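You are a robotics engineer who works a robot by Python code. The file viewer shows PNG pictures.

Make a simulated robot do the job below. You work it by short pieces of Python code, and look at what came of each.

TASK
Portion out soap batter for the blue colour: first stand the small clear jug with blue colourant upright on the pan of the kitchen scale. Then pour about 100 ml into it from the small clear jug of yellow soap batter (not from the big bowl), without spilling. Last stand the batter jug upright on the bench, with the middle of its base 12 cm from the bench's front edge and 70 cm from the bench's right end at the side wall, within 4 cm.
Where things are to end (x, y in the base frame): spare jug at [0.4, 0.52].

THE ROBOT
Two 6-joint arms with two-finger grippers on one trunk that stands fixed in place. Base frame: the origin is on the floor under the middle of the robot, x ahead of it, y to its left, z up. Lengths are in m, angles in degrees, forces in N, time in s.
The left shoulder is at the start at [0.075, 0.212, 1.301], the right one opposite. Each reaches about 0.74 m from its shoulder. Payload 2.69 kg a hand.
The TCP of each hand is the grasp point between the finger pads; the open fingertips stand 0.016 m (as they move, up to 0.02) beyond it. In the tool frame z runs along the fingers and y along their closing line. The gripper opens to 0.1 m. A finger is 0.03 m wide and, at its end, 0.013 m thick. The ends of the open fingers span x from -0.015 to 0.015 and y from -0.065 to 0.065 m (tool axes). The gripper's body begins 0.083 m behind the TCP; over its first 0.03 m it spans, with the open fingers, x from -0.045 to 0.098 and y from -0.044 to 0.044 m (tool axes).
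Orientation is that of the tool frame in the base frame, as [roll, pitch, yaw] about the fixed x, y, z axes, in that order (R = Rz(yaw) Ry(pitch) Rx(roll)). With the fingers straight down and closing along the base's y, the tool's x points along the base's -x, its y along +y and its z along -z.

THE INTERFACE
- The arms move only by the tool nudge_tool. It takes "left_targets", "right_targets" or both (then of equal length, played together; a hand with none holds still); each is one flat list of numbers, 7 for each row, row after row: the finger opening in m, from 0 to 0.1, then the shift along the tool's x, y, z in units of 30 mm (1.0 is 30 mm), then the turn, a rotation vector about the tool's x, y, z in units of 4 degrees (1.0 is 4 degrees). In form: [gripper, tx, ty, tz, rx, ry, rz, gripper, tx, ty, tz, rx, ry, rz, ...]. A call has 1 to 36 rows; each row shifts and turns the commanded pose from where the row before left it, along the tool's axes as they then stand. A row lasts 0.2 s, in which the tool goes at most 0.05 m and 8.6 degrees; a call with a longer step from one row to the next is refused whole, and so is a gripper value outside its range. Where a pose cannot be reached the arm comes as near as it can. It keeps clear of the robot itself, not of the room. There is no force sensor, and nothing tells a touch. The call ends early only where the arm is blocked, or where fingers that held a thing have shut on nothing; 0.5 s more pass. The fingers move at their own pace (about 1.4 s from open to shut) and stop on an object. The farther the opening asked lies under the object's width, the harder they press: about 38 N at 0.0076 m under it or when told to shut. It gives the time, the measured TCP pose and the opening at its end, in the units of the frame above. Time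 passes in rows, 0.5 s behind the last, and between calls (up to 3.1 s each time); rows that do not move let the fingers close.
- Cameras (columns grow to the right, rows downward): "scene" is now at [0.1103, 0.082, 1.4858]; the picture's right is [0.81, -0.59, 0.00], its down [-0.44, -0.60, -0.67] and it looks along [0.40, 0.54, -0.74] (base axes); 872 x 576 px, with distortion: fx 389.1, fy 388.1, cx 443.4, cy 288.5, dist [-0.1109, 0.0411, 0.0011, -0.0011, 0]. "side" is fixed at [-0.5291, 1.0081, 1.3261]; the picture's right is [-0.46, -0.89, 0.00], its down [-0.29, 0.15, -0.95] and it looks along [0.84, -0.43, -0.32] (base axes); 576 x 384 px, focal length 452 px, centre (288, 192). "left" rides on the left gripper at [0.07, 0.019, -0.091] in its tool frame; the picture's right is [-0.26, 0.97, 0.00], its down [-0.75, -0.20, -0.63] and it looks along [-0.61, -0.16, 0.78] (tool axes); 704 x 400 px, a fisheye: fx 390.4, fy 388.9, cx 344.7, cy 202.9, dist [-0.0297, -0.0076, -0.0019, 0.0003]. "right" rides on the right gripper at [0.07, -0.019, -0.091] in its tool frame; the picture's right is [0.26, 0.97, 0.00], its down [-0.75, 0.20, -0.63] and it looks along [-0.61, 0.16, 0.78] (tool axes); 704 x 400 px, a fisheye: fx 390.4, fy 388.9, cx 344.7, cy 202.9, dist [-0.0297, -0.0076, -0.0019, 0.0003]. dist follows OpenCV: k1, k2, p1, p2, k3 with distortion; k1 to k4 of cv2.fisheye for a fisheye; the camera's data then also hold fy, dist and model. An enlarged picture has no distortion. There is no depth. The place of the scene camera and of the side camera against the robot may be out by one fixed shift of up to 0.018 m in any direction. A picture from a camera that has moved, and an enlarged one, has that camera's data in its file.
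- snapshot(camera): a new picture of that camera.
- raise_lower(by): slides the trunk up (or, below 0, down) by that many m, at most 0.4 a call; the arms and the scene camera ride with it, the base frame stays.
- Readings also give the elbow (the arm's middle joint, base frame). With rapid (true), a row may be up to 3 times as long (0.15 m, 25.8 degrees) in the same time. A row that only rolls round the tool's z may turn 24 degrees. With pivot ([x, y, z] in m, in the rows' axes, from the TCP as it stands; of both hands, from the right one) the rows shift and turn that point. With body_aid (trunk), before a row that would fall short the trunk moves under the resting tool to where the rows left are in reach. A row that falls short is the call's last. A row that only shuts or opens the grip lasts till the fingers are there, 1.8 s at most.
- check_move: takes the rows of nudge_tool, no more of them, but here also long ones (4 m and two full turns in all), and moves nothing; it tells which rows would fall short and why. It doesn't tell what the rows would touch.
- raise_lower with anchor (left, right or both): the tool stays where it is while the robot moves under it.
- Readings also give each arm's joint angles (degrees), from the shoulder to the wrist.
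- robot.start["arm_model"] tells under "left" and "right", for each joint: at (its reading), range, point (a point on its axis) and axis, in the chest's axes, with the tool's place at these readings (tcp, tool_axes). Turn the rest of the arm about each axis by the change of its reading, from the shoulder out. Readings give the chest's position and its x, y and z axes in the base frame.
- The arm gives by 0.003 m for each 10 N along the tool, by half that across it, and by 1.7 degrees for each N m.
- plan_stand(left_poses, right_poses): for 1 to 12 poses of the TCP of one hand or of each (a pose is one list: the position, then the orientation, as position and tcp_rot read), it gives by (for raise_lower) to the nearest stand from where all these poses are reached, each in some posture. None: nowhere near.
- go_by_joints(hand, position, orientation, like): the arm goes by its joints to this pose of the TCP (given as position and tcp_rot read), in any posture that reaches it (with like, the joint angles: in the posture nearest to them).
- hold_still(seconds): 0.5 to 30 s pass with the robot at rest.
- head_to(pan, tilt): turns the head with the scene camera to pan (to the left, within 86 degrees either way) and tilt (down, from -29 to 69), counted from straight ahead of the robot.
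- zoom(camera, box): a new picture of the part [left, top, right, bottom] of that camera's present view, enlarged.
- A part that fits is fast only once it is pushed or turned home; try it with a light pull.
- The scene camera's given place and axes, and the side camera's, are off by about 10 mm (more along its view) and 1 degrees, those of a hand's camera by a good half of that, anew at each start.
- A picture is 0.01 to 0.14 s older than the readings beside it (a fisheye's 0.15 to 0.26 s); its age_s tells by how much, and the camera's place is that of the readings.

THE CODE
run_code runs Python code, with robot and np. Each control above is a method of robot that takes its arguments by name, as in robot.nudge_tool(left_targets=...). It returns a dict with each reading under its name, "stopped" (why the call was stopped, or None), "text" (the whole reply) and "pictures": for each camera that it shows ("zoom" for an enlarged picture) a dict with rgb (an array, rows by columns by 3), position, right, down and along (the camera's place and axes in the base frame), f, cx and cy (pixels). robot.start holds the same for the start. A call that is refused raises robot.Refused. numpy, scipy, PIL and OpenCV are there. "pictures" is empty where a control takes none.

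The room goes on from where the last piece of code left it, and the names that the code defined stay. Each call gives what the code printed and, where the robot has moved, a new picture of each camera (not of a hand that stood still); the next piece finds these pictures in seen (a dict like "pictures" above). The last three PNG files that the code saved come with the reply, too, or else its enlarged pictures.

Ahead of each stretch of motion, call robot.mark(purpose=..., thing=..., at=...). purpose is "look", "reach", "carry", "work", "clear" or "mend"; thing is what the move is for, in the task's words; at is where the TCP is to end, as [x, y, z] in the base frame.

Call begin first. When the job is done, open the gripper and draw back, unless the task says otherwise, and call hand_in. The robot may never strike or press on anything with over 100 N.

Request:
begin()

```text
The code runs in /workdir/runs/start0.
clock: 0.0
left_position: [0.2477, 0.2889, 1.2171]
left_tcp_rot: [180.0, 0.1, -180.0]
left_gripper_width: 0.0998
left_joint angles: [14.6, 116.8, 0.0, 131.1, -60.1, 83.6, -139.6]
left_elbow: [0.0894, 0.4692, 1.4362]
right_position: [0.5269, 0.0034, 1.3244]
right_tcp_rot: [179.9, -0.1, -180.0]
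right_gripper_width: 0.1001
right_joint angles: [115.4, 7.7, 0.0, 4.7, -156.6, 115.2, -160.4]
right_elbow: [0.3323, -0.1147, 1.4531]
trunk travel left (down, up): [-0.858, 0.082]
chest position: [0.0014, 0.0012, 1.3001]
chest axes: [[1.0, 0.0004, -0.0001], [-0.0004, 1.0, -0.0002], [0.0001, 0.0002, 1.0]]
head pan, tilt: [53.7, 47.6]
at 0 s; pictures: scene, right, left, side
```

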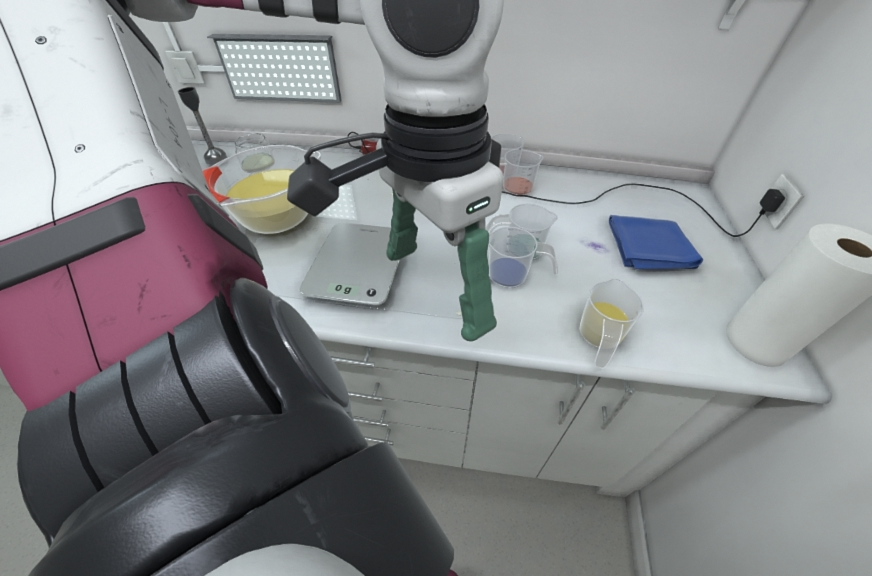

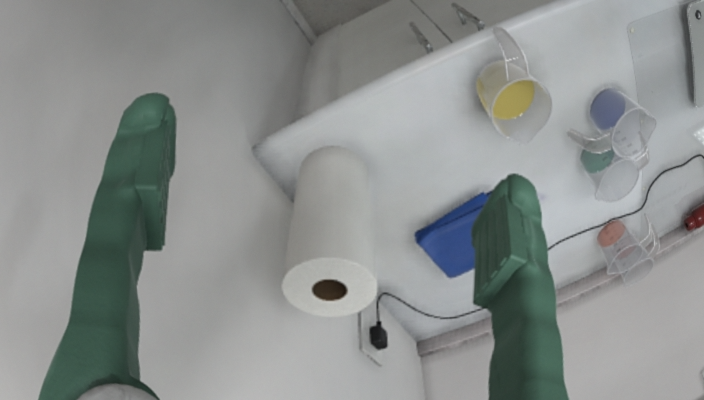

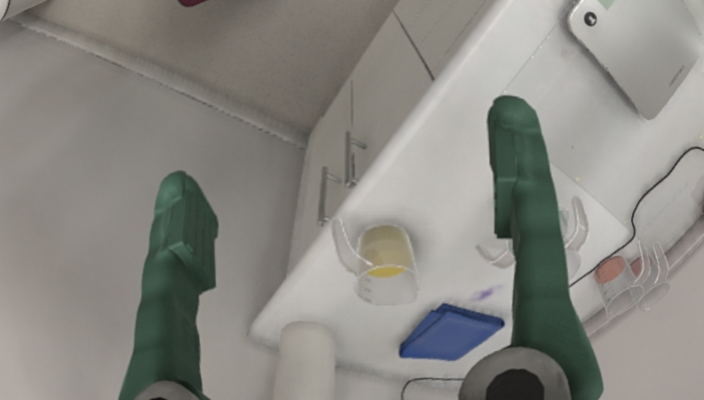

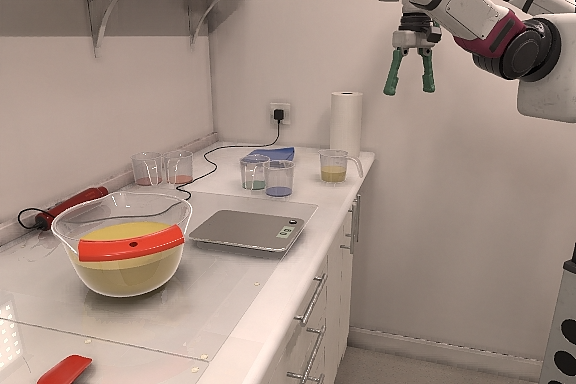

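```python
s=robot.start
for k,v in s.items():
    if k=='pictures':
        for c,p in v.items():
            print(c,{a:(b if a!='rgb' else b.shape) for a,b in p.items()})
    else: print(k,v)
z1=robot.zoom(camera='scene',box=[440,170,680,380])
z2=robot.zoom(camera='side',box=[180,130,380,270])
z3=robot.zoom(camera='right',box=[440,0,704,240])
print(z1['text'])
print({a:(b if a!='rgb' else b.shape) for a,b in z1['pictures']['zoom'].items()})
```

```text
stopped None
text clock: 0.0
left_position: [0.2477, 0.2889, 1.2171]
left_tcp_rot: [180.0, 0.1, -180.0]
left_gripper_width: 0.0998
left_joint angles: [14.6, 116.8, 0.0, 131.1, -60.1, 83.6, -139.6]
left_elbow: [0.0894, 0.4692, 1.4362]
right_position: [0.5269, 0.0034, 1.3244]
right_tcp_rot: [179.9, -0.1, -180.0]
right_gripper_width: 0.1001
right_joint angles: [115.4, 7.7, 0.0, 4.7, -156.6, 115.2, -160.4]
right_elbow: [0.3323, -0.1147, 1.4531]
trunk travel left (down, up): [-0.858, 0.082]
chest position: [0.0014, 0.0012, 1.3001]
chest axes: [[1.0, 0.0004, -0.0001], [-0.0004, 1.0, -0.0002], [0.0001, 0.0002, 1.0]]
head pan, tilt: [53.7, 47.6]
clock 0.0
left_position [0.2477, 0.2889, 1.2171]
left_tcp_rot [180.0, 0.1, -180.0]
left_gripper_width 0.0998
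left_joint angles [14.6, 116.8, 0.0, 131.1, -60.1, 83.6, -139.6]
left_elbow [0.0894, 0.4692, 1.4362]
right_position [0.5269, 0.0034, 1.3244]
right_tcp_rot [179.9, -0.1, -180.0]
right_gripper_width 0.1001
right_joint angles [115.4, 7.7, 0.0, 4.7, -156.6, 115.2, -160.4]
right_elbow [0.3323, -0.1147, 1.4531]
trunk travel left (down, up) [-0.858, 0.082]
chest position [0.0014, 0.0012, 1.3001]
chest axes [[1.0, 0.0004, -0.0001], [-0.0004, 1.0, -0.0002], [0.0001, 0.0002, 1.0]]
head pan, tilt [53.7, 47.6]
scene {'position': array([0.1103, 0.082 , 1.4858]), 'right': array([ 0.8059, -0.592 ,  0.    ]), 'down': array([-0.4374, -0.5955, -0.6739]), 'along': array([ 0.3989,  0.5431, -0.7389]), 'f': 389.1, 'cx': 443.4, 'cy': 288.5, 'fy': 388.1, 'dist': array([-0.1109,  0.0411,  0.0011, -0.0011,  0.    ]), 'model': 'radial', 'age_s': 0.026, 'rgb': (576, 872, 3)}
right {'position': array([ 0.457 , -0.0154,  1.4145]), 'right': array([-2.591e-01,  9.659e-01,  3.000e-04]), 'down': array([0.7497, 0.2009, 0.6305]), 'along': array([ 0.6089,  0.1636, -0.7762]), 'f': 390.4, 'cx': 344.7, 'cy': 202.9, 'fy': 388.9, 'dist': array([-0.0297, -0.0076, -0.0019,  0.0003]), 'model': 'fisheye', 'age_s': 0.237, 'rgb': (400, 704, 3)}
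left {'position': array([0.1775, 0.3091, 1.3092]), 'right': array([2.579e-01, 9.662e-01, 1.000e-04]), 'down': array([ 0.7514, -0.2007,  0.6286]), 'along': array([ 0.6074, -0.162 , -0.7777]), 'f': 390.4, 'cx': 344.7, 'cy': 202.9, 'fy': 388.9, 'dist': array([-0.0297, -0.0076, -0.0019,  0.0003]), 'model': 'fisheye', 'age_s': 0.199, 'rgb': (400, 704, 3)}
side {'position': array([-0.5291,  1.0081,  1.3261]), 'right': array([-0.4597, -0.8881,  0.    ]), 'down': array([-0.2874,  0.1488, -0.9462]), 'along': array([ 0.8403, -0.4349, -0.3237]), 'f': 452.4, 'cx': 288.0, 'cy': 192.0, 'age_s': 0.073, 'rgb': (384, 576, 3)}
arm_model {'left': {'at': [14.61, 116.85, 0.0, 131.1, -60.13, 83.58, -139.6], 'range': [[-66.0, 170.0], [-23.0, 147.0], [0.0, 0.0], [2.0, 144.0], [-164.0, 164.0], [-115.0, 115.0], [-172.0, 172.0]], 'point': [[0.0698, 0.1478, 0.0001], [0.0746, 0.2119, 0.0007], [0.0709, 0.289, 0.0392], [0.089, 0.4669, 0.1358], [0.1627, 0.4356, 0.141], [0.247, 0.2892, 0.1231], [0.247, 0.2892, 0.0681]], 'axis': [[0.0, -0.9553, -0.2957], [0.9676, -0.0746, 0.2412], [0.0, 0.0, 0.0], [0.2488, 0.4424, -0.8616], [-0.757, 0.6438, 0.1119], [0.6478, 0.7618, 0.0002], [0.0, -0.0002, 1.0]], 'slides': [False, False, False, False, False, False, False], 'tcp': [0.247, 0.2893, -0.0819], 'tool_axes': [[-1.0, -0.0004, 0.0], [-0.0004, 1.0, 0.0002], [0.0, 0.0002, -1.0]]}, 'right': {'at': [115.38, 7.69, 0.0, 4.74, -156.63, 115.16, -160.42], 'range': [[-66.0, 170.0], [-23.0, 147.0], [0.0, 0.0], [2.0, 144.0], [-164.0, 164.0], [-115.0, 115.0], [-172.0, 172.0]], 'point': [[0.0698, -0.1482, 0.0], [0.087, -0.2045, 0.0259], [0.1638, -0.1801, 0.0566], [0.3315, -0.1158, 0.1519], [0.4095, -0.0997, 0.1611], [0.5268, 0.0025, 0.2292], [0.5268, 0.0025, 0.1742]], 'axis': [[0.0, -0.9554, 0.2954], [0.4288, -0.2668, -0.8631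], [0.0, 0.0, 0.0], [0.149, -0.9214, 0.3589], [0.8525, 0.3036, 0.4255], [-0.3355, 0.942, 0.0001], [0.0003, 0.0002, -1.0]], 'slides': [False, False, False, False, False, False, False], 'tcp': [0.5269, 0.0026, 0.0242], 'tool_axes': [[-1.0, -0.0005, -0.0003], [-0.0005, 1.0, 0.0002], [0.0003, 0.0002, -1.0]]}}
2.61 times; it has an f, cx and cy of its own
{'position': array([0.1103, 0.082 , 1.4858]), 'right': array([ 0.8059, -0.592 ,  0.    ]), 'down': array([-0.4374, -0.5955, -0.6739]), 'along': array([ 0.3989,  0.5431, -0.7389]), 'f': 1017.2, 'cx': 115.2, 'cy': 326.7, 'age_s': 0.026, 'rgb': (577, 872, 3)}
at 0 s; pictures: 002_zoom.png, 003_zoom.png, 004_zoom.png
```

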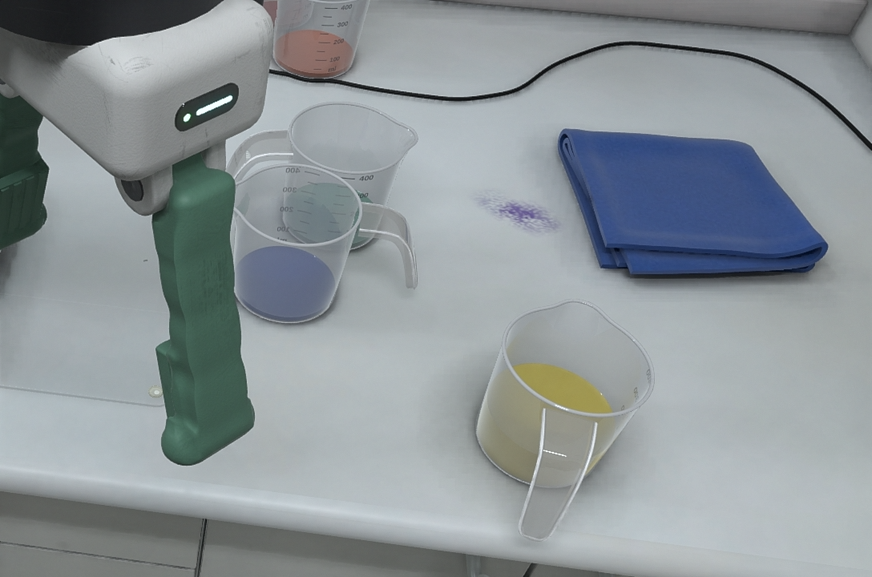

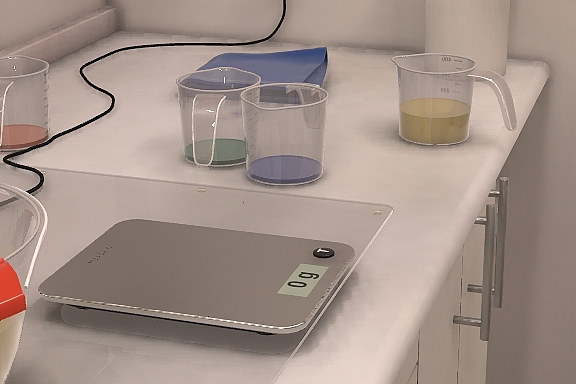

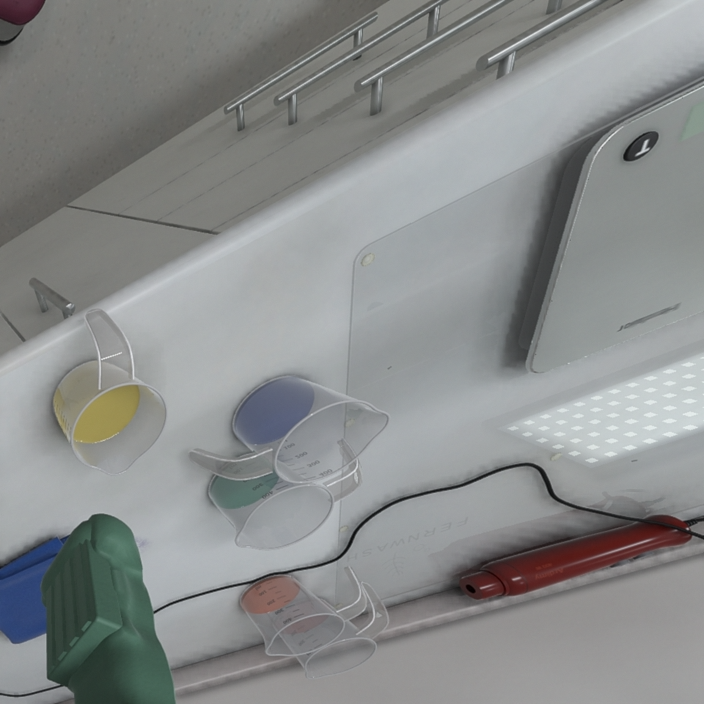

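```python
import cv2
from PIL import Image, ImageDraw
from scipy.spatial.transform import Rotation as Rot
from scipy.optimize import least_squares
np.set_printoptions(precision=4,suppress=True,linewidth=160)
def K(c): return np.array([[c['f'],0,c['cx']],[0,c.get('fy',c['f']),c['cy']],[0,0,1.]])
def Rc(c): return np.array([c['right'],c['down'],c['along']])
def ray(c,u,v):
    p=np.array([[[u,v]]],float)
    m=c.get('model')
    if m=='fisheye': q=cv2.fisheye.undistortPoints(p,K(c),np.array(c['dist'],float))[0,0]
    elif m=='radial': q=cv2.undistortPointsIter(p,K(c),np.array(c['dist'],float),None,None,(3,100,1e-10))[0,0]
    else: q=[(u-c['cx'])/c['f'],(v-c['cy'])/c.get('fy',c['f'])]
    d=Rc(c).T@np.array([q[0],q[1],1.]); return d/np.linalg.norm(d)
def proj(c,P):
    P=np.atleast_2d(np.array(P,float)); X=(P-c['position'])@Rc(c).T
    m=c.get('model')
    if m=='fisheye': return cv2.fisheye.projectPoints(X[None],np.zeros(3),np.zeros(3),K(c),np.array(c['dist'],float))[0][0]
    if m=='radial': return cv2.projectPoints(X,np.zeros(3),np.zeros(3),K(c),np.array(c['dist'],float))[0][:,0]
    return np.c_[X[:,0]/X[:,2]*c['f']+c['cx'],X[:,1]/X[:,2]*c.get('fy',c['f'])+c['cy']]
def onz(c,u,v,z):
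    d=ray(c,u,v); return c['position']+d*(z-c['position'][2])/d[2]
def tri(obs):
    A=np.zeros((3,3));b=np.zeros(3)
    for c,u,v in obs:
        d=ray(c,u,v);M=np.eye(3)-np.outer(d,d);A+=M;b+=M@c['position']
    P=np.linalg.solve(A,b)
    return P,[round(float(np.linalg.norm(np.cross(P-c['position'],ray(c,u,v)))),4) for c,u,v in obs]
def zm(cam,box): return robot.zoom(camera=cam,box=list(box))['pictures']['zoom']
S0=robot.start['pictures']
Z1,Z2,Z3=[z['pictures']['zoom'] for z in (z1,z2,z3)]
print('tare',tri([(S0['scene'],372,292),(Z2,323,251),(Z3,641,146),(S0['left'],590,19)]))
print('foot',tri([(Z1,156,392),(Z2,378,212),(Z3,367,260)]))
print('purple',tri([(Z1,519,211),(S0['left'],485,294)]))
print('corner',tri([(S0['scene'],831,399),(S0['right'],253,150),(S0['left'],248,330),(S0['side'],375,154)]))
A=zm('scene',[560,265,670,375]);B=zm('side',[305,135,375,195]);C=zm('right',[460,15,570,150])
```

```text
tare (array([0.2916, 0.5611, 0.9325]), [0.0019, 0.0099, 0.0083, 0.0046])
foot (array([0.4065, 0.4421, 0.9076]), [0.0046, 0.0091, 0.0085])
purple (array([0.8122, 0.4242, 0.8754]), [0.0048, 0.0048])
corner (array([ 0.8102, -0.076 ,  0.8899]), [0.0181, 0.0079, 0.0189, 0.0178])
at 0 s; pictures: 005_zoom.png, 006_zoom.png, 007_zoom.png
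```

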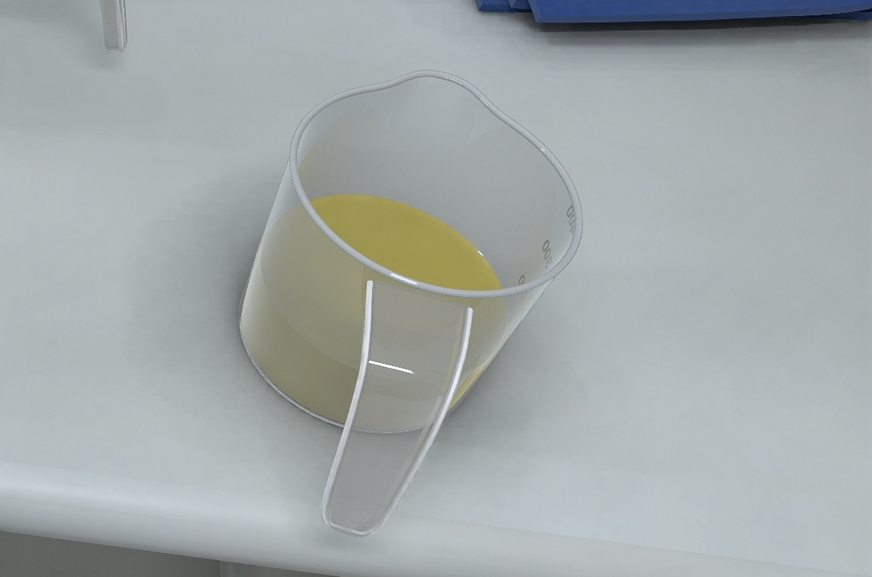

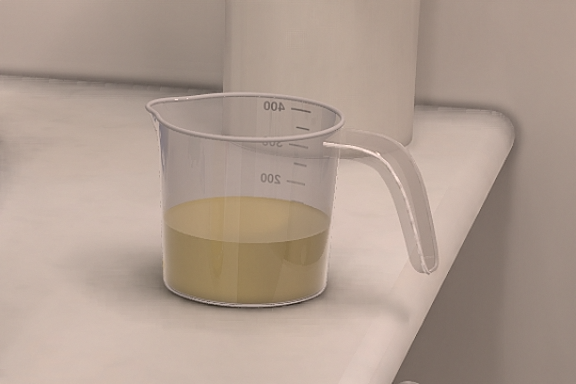

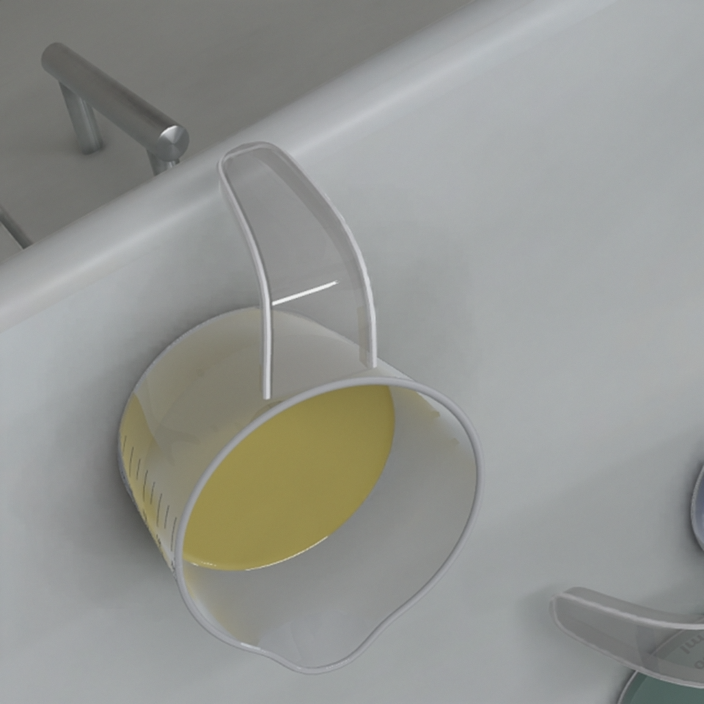

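```python
D=zm('scene',[470,195,570,300]);E=zm('side',[232,145,307,205]);F=zm('right',[560,75,670,210])
```

```text
at 0 s; pictures: 008_zoom.png, 009_zoom.png, 010_zoom.png
```

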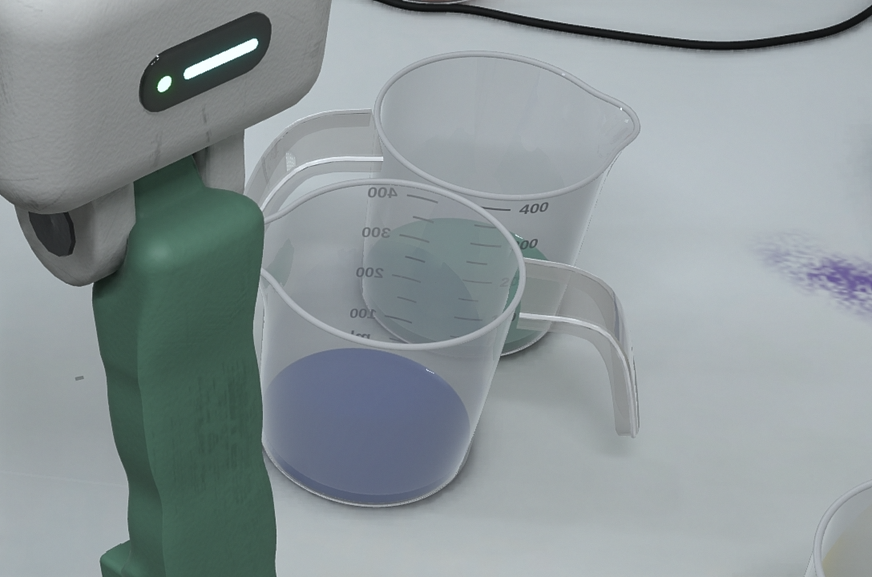

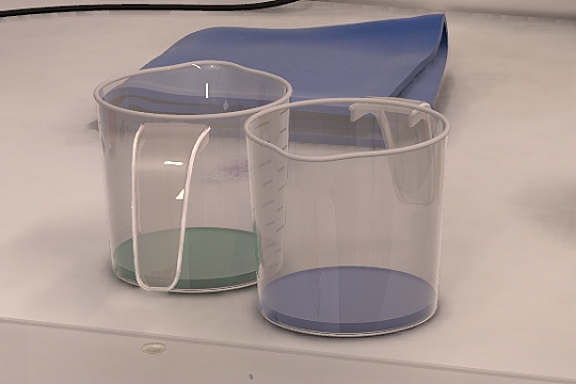

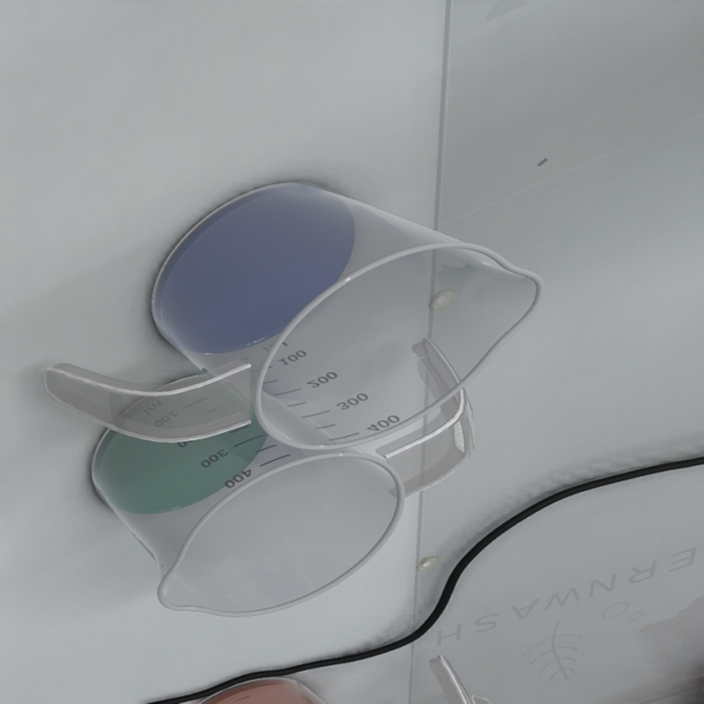

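```python
G=zm('scene',[285,210,425,320]);H=zm('side',[180,190,320,270]);I=zm('left',[550,0,704,135])
```

```text
at 0 s; pictures: 011_zoom.png, 012_zoom.png, 013_zoom.png
```

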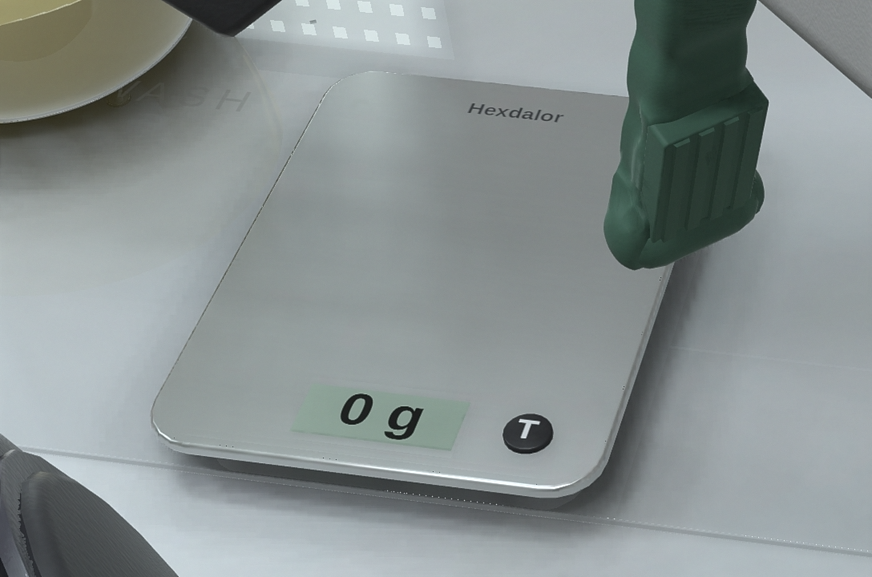

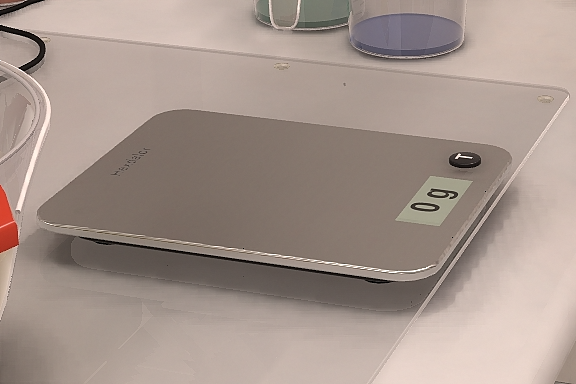

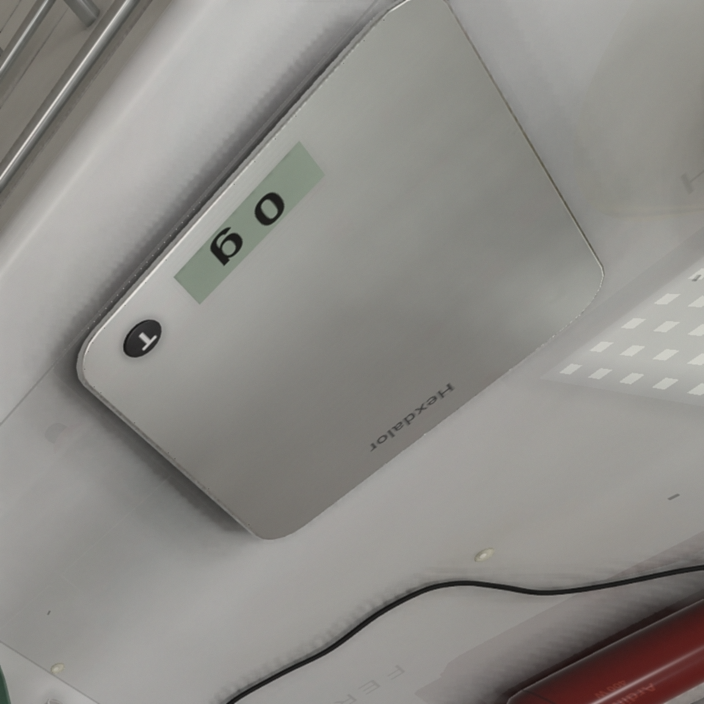

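```python
J=zm('side',[360,10,460,110]);L=zm('left',[310,190,530,400]);M=zm('right',[230,120,520,400])
```

```text
at 0 s; pictures: 014_zoom.png, 015_zoom.png, 016_zoom.png
```

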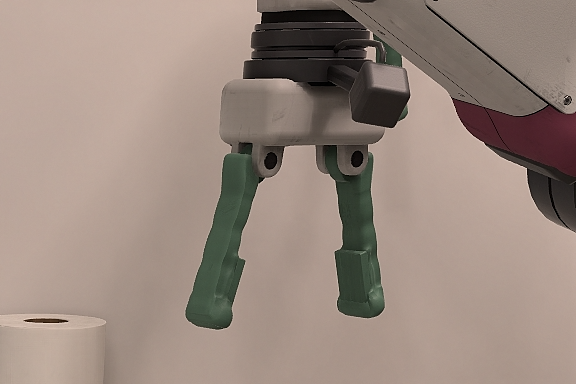

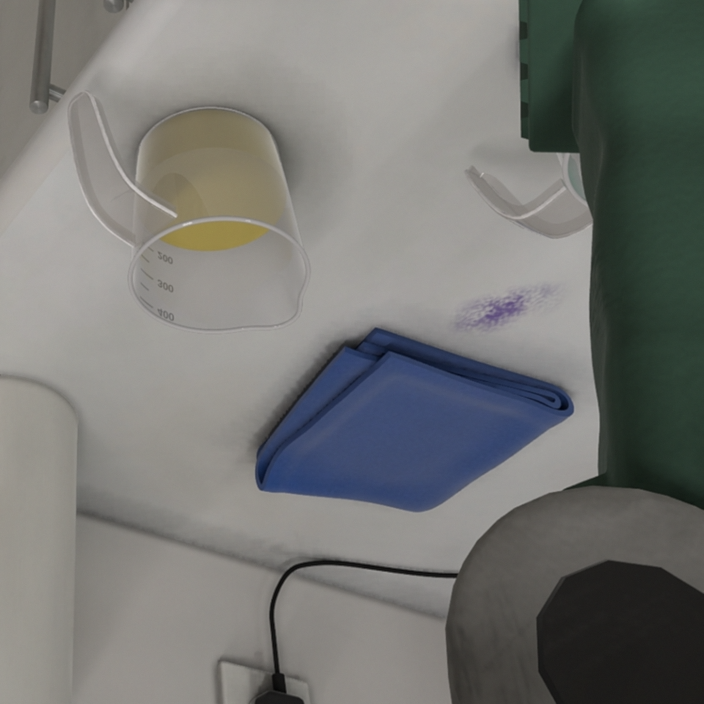

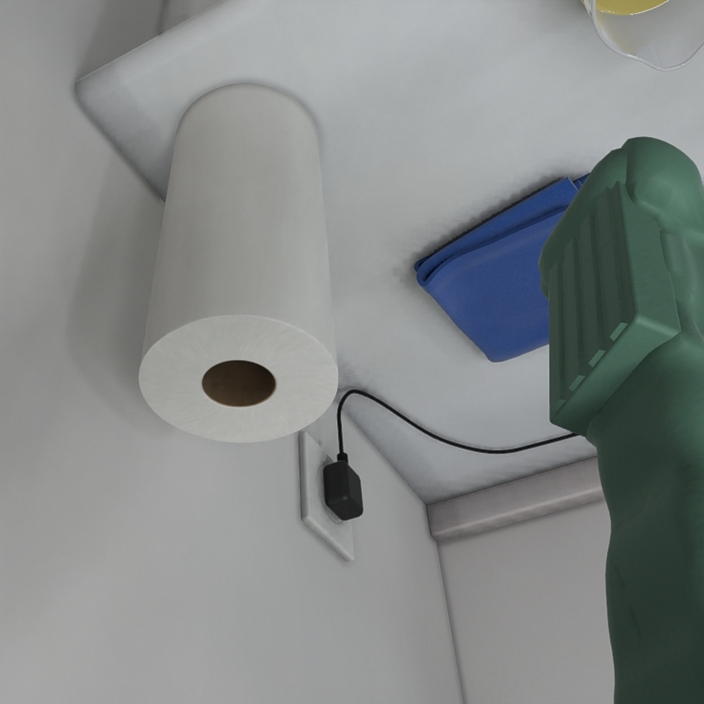

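```python
IM={'sc':('scene',S0['scene']),'sd':('side',S0['side']),'l':('left',S0['left']),'r':('right',S0['right']),
'Z1':('scene',Z1),'Z2':('side',Z2),'Z3':('right',Z3),'A':('scene',A),'B':('side',B),'C':('right',C),'D':('scene',D),'E':('side',E),'F':('right',F),
'G':('scene',G),'H':('side',H),'I':('left',I),'J':('side',J),'L':('left',L),'M':('right',M)}
OBS={
'tare':[('G',528,431),('H',465,158),('I',143,339),('Z3',641,146)],
'dBR':[('G',469,402),('H',423,177),('I',199,304)],
'dFR':[('G',451,451),('H',472,182),('I',174,277)],
'dFL':[('G',291,431),('H',440,226),('I',301,141)],
'dBL':[('H',395,220),('I',324,177)],
'foot1':[('Z1',156,392),('H',545,99),('Z3',367,260)],
'foot2':[('E',153,348),('F',443,298),('I',58,668)],
'speck':[('D',79,378),('E',250,376),('F',542,162),('I',49,612)],
'purple':[('Z1',519,211),('L',505,309)],
'roll':[('M',239,383),('J',46,321),('sc',855,248)],
'ytip':[('A',350,531),('B',428,271),('C',245,148),('L',83,95)],
'yattL':[('A',370,283),('B',325,143),('C',374,364),('L',176,214)],
'yattR':[('A',470,310),('C',267,398)],
'battF':[('D',521,316),('F',250,366)],
'gspout':[('D',638,125),('F',162,604)],
'yspout':[('A',430,72),('B',147,106),('C',315,672)],
'Hx':[('G',474,109),('I',448,388)],
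'rx':[('G',560,118),('I',375,445)],
'plug':[('M',342,455),('L',278,675),('sd',279,122)],
'foot3':[('I',485,555),('Z3',556,457)],
'speck2':[('I',673,496),('Z3',634,460),('G',313,21)],
'gattF':[('D',382,159),('E',208,128),('F',385,455)],
}
CAMS=['scene','side','left','right']
def corr(c,x):
    c2=dict(c);R=Rc(c);R2=Rot.from_rotvec(x[3:6]).as_matrix().T@R
    c2['position']=c['position']+R.T@x[:3];c2['right'],c2['down'],c2['along']=R2;return c2
def toolR(rot): return Rot.from_euler('xyz',rot,degrees=True).as_matrix()
pL=np.array(s['left_position']);RL=toolR(s['left_tcp_rot'])
for y in(-0.057,0.057):
    P=pL+RL@[0,y,0.014];print(y,proj(J,P),proj(Z1,P),proj(G,P),proj(S0['left'],P))
names=list(OBS)
P0=np.array([tri([(IM[i][1],u,v) for i,u,v in OBS[n]])[0] for n in names])
def res(x):
    cx={c:x[6*i:6*i+6] for i,c in enumerate(CAMS)};P=x[24:].reshape(-1,3);r=[]
    cc={k:corr(v[1],cx[v[0]]) for k,v in IM.items()}
    for n,p in zip(names,P):
        for i,u,v in OBS[n]:
            c=cc[i];r+=list((proj(c,p)[0]-[u,v])/max(1.5,c['f']*0.0008))
    for c in CAMS:
        sp,sa=(0.01,0.012) if c in('scene','side') else (0.004,0.007)
        r+=list(cx[c][:3]/sp)+list(cx[c][3:]/sa)
    d=dict(zip(names,P))
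    for grp in (['foot1','foot2','foot3'],['speck','speck2'],['dBR','dFR','dFL','dBL','Hx','rx'],['yattL','yattR','battF','gattF']):
        z=np.array([d[g][2] for g in grp]);r+=list((z-z.mean())/0.0007)
    return np.array(r)
sol=least_squares(res,np.r_[np.zeros(24),P0.ravel()],loss='soft_l1',x_scale=0.01)
print(sol.cost)
CX={c:sol.x[6*i:6*i+6] for i,c in enumerate(CAMS)}
for c in CAMS: print(c,CX[c][:3],np.degrees(CX[c][3:]))
PT=dict(zip(names,sol.x[24:].reshape(-1,3)))
CC={k:corr(v[1],CX[v[0]]) for k,v in IM.items()}
for n in names: print(n,PT[n],[(i,np.round(proj(CC[i],PT[n])[0]-[u,v],1).tolist()) for i,u,v in OBS[n]])
for y in(-0.057,0.057):
    P=pL+RL@[0,y,0.014];print(y,proj(CC['J'],P),proj(CC['Z1'],P),proj(CC['G'],P),proj(CC['l'],P))
```

```text
-0.057 [[379.7055 323.9392]] [[180.0712 447.9466]] [[1025.117  650.473]] [[193.4085 207.0785]]
0.057 [[228.6858 335.0297]] [[  1.5457 259.8486]] [[675.016  281.5998]] [[507.3009 138.5594]]
265.1778092649513
scene [-0.0088  0.0106  0.028 ] [ 0.5131  0.5121 -0.2998]
side [ 0.0051 -0.0009 -0.0046] [-0.2749  0.3783  0.0106]
left [-0.0013  0.0034 -0.0051] [-0.0991 -0.3837 -0.287 ]
right [ 0.0003 -0.      0.0057] [-0.1881 -0.0325  0.1631]
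tare [0.2924 0.5567 0.9307] [('G', [0.1, 1.1]), ('H', [0.1, -0.1]), ('I', [0.5, 0.2]), ('Z3', [0.6, 1.1])]
dBR [0.2834 0.5844 0.9282] [('G', [0.8, -0.3]), ('H', [4.7, 0.2]), ('I', [3.0, 0.1])]
dFR [0.2665 0.5666 0.9285] [('G', [0.0, 0.2]), ('H', [-0.1, -0.3]), ('I', [0.1, -0.0])]
dFL [0.2244 0.6084 0.9289] [('G', [-0.9, 0.1]), ('H', [-1.2, 0.1]), ('I', [-1.1, 0.1])]
dBL [0.2417 0.6247 0.9287] [('H', [-0.2, 0.1]), ('I', [-0.2, -0.1])]
foot1 [0.405  0.4385 0.9057] [('Z1', [0.2, -0.1]), ('H', [0.0, -0.1]), ('Z3', [0.3, -0.1])]
foot2 [0.5376 0.5621 0.9058] [('E', [0.4, -0.5]), ('F', [0.0, 0.5]), ('I', [-0.1, -1.2])]
speck [0.4772 0.5449 0.91  ] [('D', [-0.0, 1.3]), ('E', [-0.3, 0.2]), ('F', [0.1, 0.5]), ('I', [0.2, 0.0])]
purple [0.7676 0.4129 0.9065] [('Z1', [-0.1, 1.0]), ('L', [0.3, 0.5])]
roll [0.8101 0.0616 1.1325] [('M', [-0.5, -0.1]), ('J', [0.0, -0.4]), ('sc', [-1.0, -0.5])]
ytip [0.5074 0.2045 0.9254] [('A', [-4.8, -0.7]), ('B', [3.6, -0.1]), ('C', [-0.5, 0.8]), ('L', [-3.7, 0.1])]
yattL [0.5422 0.2441 0.9836] [('A', [0.6, -0.2]), ('B', [-0.6, 0.6]), ('C', [0.0, -0.5]), ('L', [0.4, -0.1])]
yattR [0.5589 0.2197 0.9834] [('A', [0.2, -1.1]), ('C', [-0.2, -0.7])]
battF [0.5689 0.4217 0.9837] [('D', [-0.7, -0.8]), ('F', [-1.0, -0.6])]
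gspout [0.6785 0.4695 0.9892] [('D', [-0.2, -5.3]), ('F', [-0.9, -3.0])]
yspout [0.6349 0.2862 0.985 ] [('A', [12.1, 3.1]), ('B', [-3.3, 1.5]), ('C', [8.3, 0.4])]
Hx [0.3647 0.7328 0.9286] [('G', [-0.1, 0.8]), ('I', [0.5, 0.8])]
rx [0.3908 0.7074 0.9285] [('G', [-1.6, 0.1]), ('I', [-0.3, 1.8])]
plug [1.0509 0.211  1.0023] [('M', [0.2, 0.4]), ('L', [-0.3, -0.2]), ('sd', [0.0, 0.5])]
foot3 [0.509  0.8423 0.906 ] [('I', [0.2, -0.4]), ('Z3', [-1.0, -0.1])]
speck2 [0.4846 0.9308 0.9095] [('I', [-0.3, -4.4]), ('Z3', [0.8, -2.4]), ('G', [190.4, -168.5])]
gattF [0.5895 0.5119 0.9834] [('D', [-0.1, 2.0]), ('E', [-0.1, -0.9]), ('F', [0.5, 1.1])]
-0.057 [[356.543  319.1409]] [[204.5032 434.3602]] [[1073.0297  623.8291]] [[203.9786 196.6843]]
0.057 [[206.036  330.1623]] [[  8.249  235.1084]] [[688.1617 233.0826]] [[507.3117 131.365 ]]
at 0 s; pictures: none, as the robot has not moved
```

```python
OBS['speck2']=OBS['speck2'][:2]
for k in ('yspout','gspout'): OBS.pop(k)
names=list(OBS);P0=np.array([PT[n] for n in names])
def res2(x):
    r=list(res(x));cx={c:x[6*i:6*i+6] for i,c in enumerate(CAMS)}
    cj=corr(J,cx['side'])
    r+=list((proj(cj,pL+RL@[0,0.057,0.015])[0]-[208,327])/3)+list((proj(cj,pL+RL@[0,-0.057,0.015])[0]-[360,316])/3)
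    r+=list((proj(corr(G,cx['scene']),pL+RL@[0,0.057,0.012])[0]-[688,222])/12)+list((proj(corr(Z1,cx['scene']),pL+RL@[0,-0.057,0.012])[0]-[208,432])/6)
    return np.array(r)
sol=least_squares(res2,np.r_[sol.x[:24],P0.ravel()],loss='soft_l1',x_scale=0.01)
print(sol.cost)
CX={c:sol.x[6*i:6*i+6] for i,c in enumerate(CAMS)}
for c in CAMS: print(c,CX[c][:3],np.degrees(CX[c][3:]))
PT=dict(zip(names,sol.x[24:].reshape(-1,3)))
CC={k:corr(v[1],CX[v[0]]) for k,v in IM.items()}
for n in names: print(n,PT[n])
def fitcirc(obs,x0,fixz=None):
    def r(x):
        z=x[2] if fixz is None else fixz
        th=np.linspace(0,2*np.pi,1440);Pc=np.c_[x[0]+x[3]*np.cos(th),x[1]+x[3]*np.sin(th),np.full_like(th,z)]
        o=[]
        for c,pts in obs:
            q=proj(c,Pc)
            for p in pts:
                i=np.argmin(np.linalg.norm(q-p,axis=1));t=q[(i+1)%1439]-q[i-1 if i else -2];t/=np.linalg.norm(t);d=np.array(p)-q[i]
                o.append(t[0]*d[1]-t[1]*d[0])
        return np.array(o)
    so=least_squares(r,x0,x_scale=0.01,diff_step=1e-4);return so.x,np.round(so.fun,1)
print('yrim',fitcirc([(CC['A'],[(293,160),(310,207),(350,250),(404,279),(480,294),(545,277),(578,225),(565,175),(543,148),(310,115)]),(CC['B'],[(342,119),(300,136),(250,140),(200,135),(250,94),(300,99)]),(CC['C'],[(178,560),(200,487),(260,415),(360,381),(440,396),(479,470),(460,550),(205,625)])],[0.59,0.26,0.99,0.044]))
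print('ybase',fitcirc([(CC['A'],[(240,325),(262,378),(320,419),(390,433)]),(CC['B'],[(165,285),(200,302),(245,307),(300,302),(325,288)]),(CC['C'],[(119,440),(140,375),(200,322),(250,308)]),(CC['L'],[(140,140),(170,114),(210,106),(250,115),(272,135)])],[0.59,0.26,0.905,0.04]))
print('yliq',fitcirc([(CC['A'],[(315,199),(355,194),(420,209),(480,250),(500,280),(261,265)]),(CC['B'],[(165,218),(200,238),(245,243),(300,238),(329,222),(245,197)]),(CC['C'],[(186,562),(230,571),(300,553),(360,505),(393,440)]),(CC['L'],[(180,247),(210,251),(245,244)])],[0.59,0.26,0.94,0.04]))
print('brim',fitcirc([(CC['D'],[(320,191),(380,181),(450,194),(505,231),(523,275),(500,322),(430,346),(370,340),(320,320)]),(CC['E'],[(448,125),(400,150),(360,155),(340,100),(400,103),(280,106),(246,126)]),(CC['F'],[(258,400),(280,335),(350,277),(430,247),(290,445),(370,440),(430,408)])],[0.54,0.47,0.99,0.044]))
print('bbase',fitcirc([(CC['D'],[(275,465),(320,496),(380,507),(430,498),(465,465)]),(CC['E'],[(260,310),(290,329),(345,337),(400,331),(435,312)]),(CC['F'],[(152,305),(170,252),(220,205),(290,182)])],[0.54,0.47,0.905,0.04]))
print('grim',fitcirc([(CC['D'],[(376,110),(400,72),(470,53),(540,65),(400,162),(460,192),(520,198),(580,184)]),(CC['E'],[(96,95),(130,112),(190,117),(250,112),(291,92)]),(CC['F'],[(403,495),(380,458),(320,453),(250,478),(200,520),(260,611),(340,578),(385,535)])],[0.62,0.5,0.99,0.044]))
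zs=PT['Hx'][2]
print('scale edge I',[onz(CC['I'],u,v,zs)[:2] for u,v in [(95,335),(380,12),(455,10),(600,260),(590,305),(300,528),(250,530),(85,385)]])
print('scale edge G',[onz(CC['G'],u,v,zs)[:2] for u,v in [(190,443),(550,489),(605,455),(668,265),(620,97),(380,71),(325,95),(155,400)]])
zb=PT['purple'][2]
print('front',[onz(CC['sc'],u,v,zb-0.01)[:2] for u,v in [(340,342),(480,362),(600,377),(720,391),(820,403)]])
print('front',[onz(CC['r'],u,v,zb-0.01)[:2] for u,v in [(255,147),(350,94),(450,43),(550,2)]])
print('side',[onz(CC['M'],u,v,zb)[:2] for u,v in [(76,95),(160,198),(345,400),(428,503)]])
```

```text
19.30861634847569
scene [-0.0079  0.009   0.0301] [ 0.2862  0.3208 -0.3284]
side [ 0.0036  0.003  -0.0056] [-0.2375  0.3773 -0.0469]
left [-0.0004  0.0012 -0.004 ] [-0.1001 -0.3561 -0.3026]
right [ 0.0016 -0.0008  0.007 ] [-0.1714 -0.0755  0.1387]
tare [0.2918 0.5586 0.9276]
dBR [0.2827 0.5862 0.9251]
dFR [0.2658 0.5684 0.9254]
dFL [0.2236 0.6103 0.9258]
dBL [0.2409 0.6267 0.9256]
foot1 [0.4047 0.4403 0.9027]
foot2 [0.5376 0.5641 0.9027]
speck [0.477  0.5468 0.9069]
purple [0.7642 0.4139 0.9058]
roll [0.8112 0.0631 1.1298]
ytip [0.5075 0.206  0.9226]
yattL [0.5424 0.2457 0.9807]
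yattR [0.5592 0.2214 0.9804]
battF [0.569  0.4238 0.9806]
Hx [0.3637 0.7347 0.9255]
rx [0.3897 0.7092 0.9254]
plug [1.0526 0.2124 0.9992]
foot3 [0.5089 0.845  0.9029]
speck2 [0.4873 0.9351 0.907 ]
gattF [0.5894 0.5141 0.9803]
yrim (array([0.5881, 0.2578, 0.985 , 0.044 ]), array([ 0.1, -1.2, -0.3, -0.6, -0.2, -1.5, -1.8, -0.4, -0.7,  0.4,  0.1, -1.3,  0.3,  0.1,  0.4,  0.4,  0.6, -0.8,  4.5, -0.1,  0.8, -2.1,  2. ,  1.3]))
ybase (array([0.5875, 0.2571, 0.9019, 0.039 ]), array([ 0.7,  1.8, -0.6, -2. ,  0.3,  0.3, -0.1, -0.3,  0.1, -0.7,  1.5,  0.7, -1.8,  2. ,  0.8, -0.5, -0.9, -1. ]))
yliq (array([0.588 , 0.2573, 0.9341, 0.0404]), array([-0.6, -0.3, -0.4, -0.1, -0.8,  1.2, -2.8,  0.5,  0.4, -0.8, -1.2, -1.1,  1.4,  0.7, -0.1, -0.2,  0.8,  0.8,  1.1,  0.4]))
brim (array([0.55  , 0.4659, 0.9849, 0.0438]), array([ 0.8,  0.1, -0.1, -0.8, -1.2,  0.9,  0.1, -1.7, -2.3,  1.7,  0.9,  1.8, -0.9,  0.2, -0.3, -1.2, -1.9,  2.3,  0.2,  0.4,  1.4,  1.9, -0.1]))
bbase (array([0.5493, 0.4655, 0.9017, 0.039 ]), array([ 0.3, -0.8, -1.1,  0.8,  0.5,  0.1, -0.4,  0.7,  0.5,  0.4, -0.9,  0.1,  0.5, -0.3]))
grim (array([0.6336, 0.5015, 0.9848, 0.0443]), array([-0.5,  1.6,  1.3, -0.3,  0.7,  0.1, -1.6, -2.2, -0.9, -0. ,  0. ,  0.7,  0.5, -0.2, -0.2,  0.5,  1.9,  1.2,  0.6, -0.1, -1.5]))
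scale edge I [array([0.2834, 0.5338]), array([0.1868, 0.6273]), array([0.1944, 0.6577]), array([0.314 , 0.7768]), array([0.3361, 0.7853]), array([0.4371, 0.6866]), array([0.4303, 0.6552]), array([0.3087, 0.5331])]
scale edge G [array([0.1924, 0.6262]), array([0.2854, 0.5323]), array([0.3091, 0.5348]), array([0.3792, 0.6056]), array([0.4176, 0.7059]), array([0.3433, 0.7812]), array([0.317 , 0.7798]), array([0.1904, 0.6534])]
front [array([0.1996, 0.5153]), array([0.3721, 0.3406]), array([0.5143, 0.1985]), array([0.6581, 0.0554]), array([ 0.776 , -0.0614])]
front [array([ 0.792 , -0.0687]), array([0.6704, 0.0511]), array([0.5556, 0.1613]), array([0.4386, 0.2797])]
side [array([ 0.7971, -0.07  ]), array([0.8777, 0.0066]), array([1.0928, 0.2357]), array([1.2556, 0.3927])]
at 0 s; pictures: none, as the robot has not moved
```

```python
N1=zm('left',[420,70,640,400]);N2=zm('left',[90,150,270,400]);N3=zm('side',[378,35,442,100])
```

```text
at 0 s; pictures: 017_zoom.png, 018_zoom.png, 019_zoom.png
```

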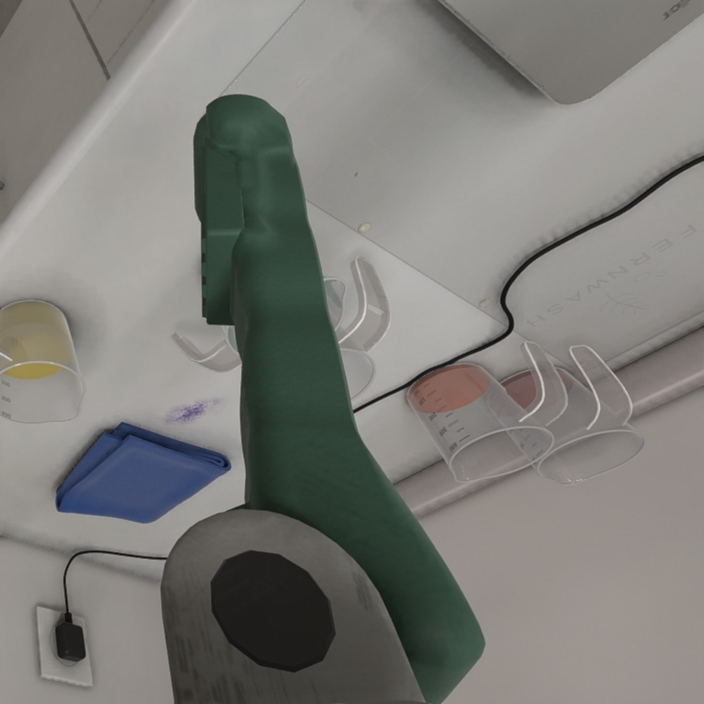

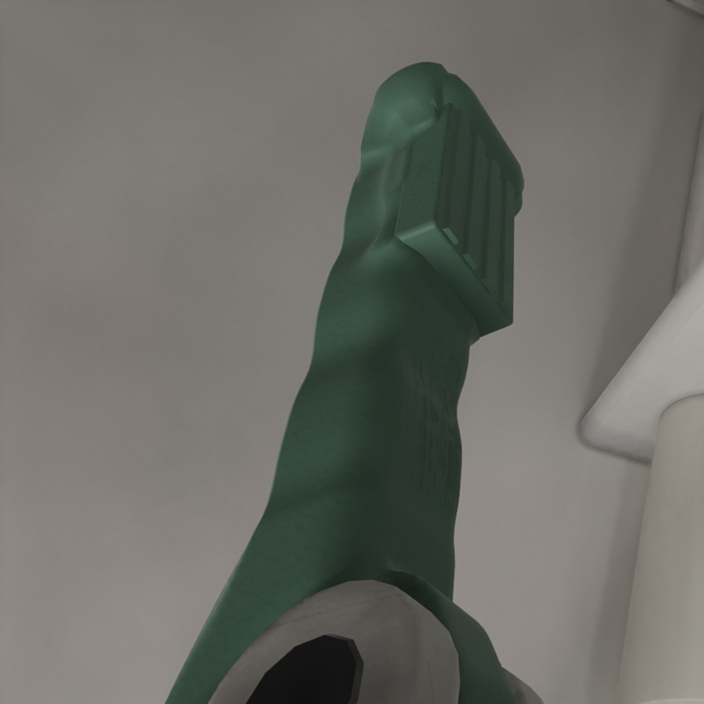

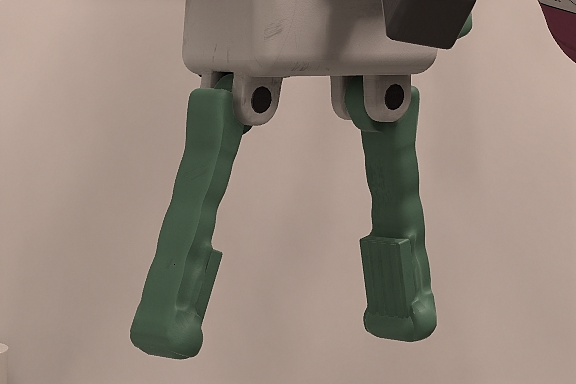

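```python
def onplane(c,u,v,p0,n):
    d=ray(c,u,v);return c['position']+d*((np.array(p0)-c['position'])@n)/(d@n)
n3=corr(N3,CX['side']);n2=corr(N2,CX['left']);n1=corr(N1,CX['left'])
def tl(P): return RL.T@(P-pL)
for nm,c,u,v,x in [('pivL',n3,261,99,.019),('pivR',n3,394,96,.019),('padLtop',n3,222,251,.0125),('padLbot',n3,204,316,.0125),('padRtop',n3,398,241,.0125),('padRbot',n3,404,318,.0125),
 ('n2top',n2,435,223,.0125),('n2bot',n2,449,103,.0125),('n2top-',n2,513,323,-.0125),('n2bot-',n2,514,190,-.0125),('n1top',n1,205,231,.0125),('n1bot',n1,206,145,.0125),('n1top-',n1,205,323,-.0125),('n1piv',n1,273,610,.019)]:
    print(nm,tl(onplane(c,u,v,pL+RL@[x,0,0],RL[:,0])))
Yc=np.array([0.588,0.2575,0.9017]);Bc=np.array([0.5497,0.4657,0.9017]);Gc=np.array([0.6336,0.5015,0.9017])
mid=(PT['yattL']+PT['yattR'])/2
for P in (mid,PT['ytip']):
    d=P-Yc;print(np.degrees(np.arctan2(d[1],d[0])),np.hypot(*d[:2]))
hy=np.radians(-147.3);eh=np.array([np.cos(hy),np.sin(hy),0]);el=np.array([np.sin(hy),-np.cos(hy),0])
def jf(P): d=P-Yc;return np.array([d@eh,d@el,d[2]])
print(jf(PT['yattL']),jf(PT['yattR']))
# match the bright flange line between two views
def curve_tri(c1,p1,c2,p2):
    p2=np.array(p2,float);t=np.linspace(0,len(p2)-1,400);q=np.c_[np.interp(t,range(len(p2)),p2[:,0]),np.interp(t,range(len(p2)),p2[:,1])]
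    out=[]
    for u,v in p1:
        rr=[tri([(c1,u,v),(c2,a,b)]) for a,b in q]
        e=[np.linalg.norm(np.cross(P-c1['position'],ray(c1,u,v))) for P,_ in rr];out.append(rr[int(np.argmin(e))][0])
    return out
Lline=[(176,214),(155,203),(135,188),(120,168),(110,143),(102,118),(94,98)]
Bline=[(325,143),(350,147),(370,151),(385,161),(398,183),(410,210),(418,240),(424,266)]
Cline=[(374,364),(372,320),(367,280),(357,247),(340,217),(315,186),(290,158),(275,146)]
for P in curve_tri(CC['B'],Bline,CC['C'],Cline): print('BC',jf(P))
for P in curve_tri(CC['L'],Lline,CC['C'],Cline): print('LC',jf(P))
print('btip',tri([(CC['D'],629,432),(CC['F'],50,380),(CC['L'],471,170),(CC['E'],418,203)]))
P=tri([(CC['D'],629,432),(CC['F'],50,380),(CC['L'],471,170),(CC['E'],418,203)])[0];d=P-Bc;print(np.degrees(np.arctan2(d[1],d[0])),np.hypot(*d[:2]))
d=PT['battF']-Bc;print(np.degrees(np.arctan2(d[1],d[0])),np.hypot(*d[:2]))
O1=zm('scene',[520,232,570,282]);O2=zm('left',[320,210,390,280]);O3=zm('right',[480,20,545,90])
```

```text
pivL [ 0.019   0.0387 -0.0757]
pivR [ 0.019  -0.0244 -0.076 ]
padLtop [ 0.0125  0.0452 -0.0229]
padLbot [ 0.0125  0.0511 -0.0001]
padRtop [ 0.0125 -0.04   -0.0234]
padRbot [ 0.0125 -0.0472  0.0054]
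n2top [ 0.0125 -0.0436 -0.0233]
n2bot [ 0.0125 -0.0523  0.0049]
n2top- [-0.0125 -0.0469 -0.0193]
n2bot- [-0.0125 -0.0564  0.0124]
n1top [ 0.0125  0.0418 -0.0228]
n1bot [0.0125 0.0496 0.0026]
n1top- [-0.0125  0.0428 -0.0188]
n1piv [ 0.019   0.0303 -0.0783]
-147.27024977275542 0.04425399303920775
-147.38464162308307 0.09554669712616648
[0.0447 0.0147 0.079 ] [ 0.0438 -0.0148  0.0787]
BC [0.045  0.0146 0.0793]
BC [0.0573 0.014  0.0789]
BC [0.067  0.0131 0.078 ]
BC [0.0743 0.0126 0.0741]
BC [0.081  0.012  0.0644]
BC [0.087  0.0104 0.0519]
BC [0.0914 0.0093 0.0377]
BC [0.0945 0.0079 0.0252]
LC [0.0453 0.0146 0.0793]
LC [0.0584 0.0136 0.0798]
LC [0.0704 0.0127 0.0773]
LC [0.0792 0.0119 0.0694]
LC [0.0849 0.0111 0.0561]
LC [0.0894 0.0102 0.0411]
LC [0.0934 0.0086 0.0283]
btip (array([0.6126, 0.3963, 0.9224]), [0.0014, 0.0023, 0.0018, 0.0005])
-47.777786148401475 0.0936517025790045
-65.25269813380254 0.04611035700755123
at 0 s; pictures: 020_zoom.png, 021_zoom.png, 022_zoom.png
```

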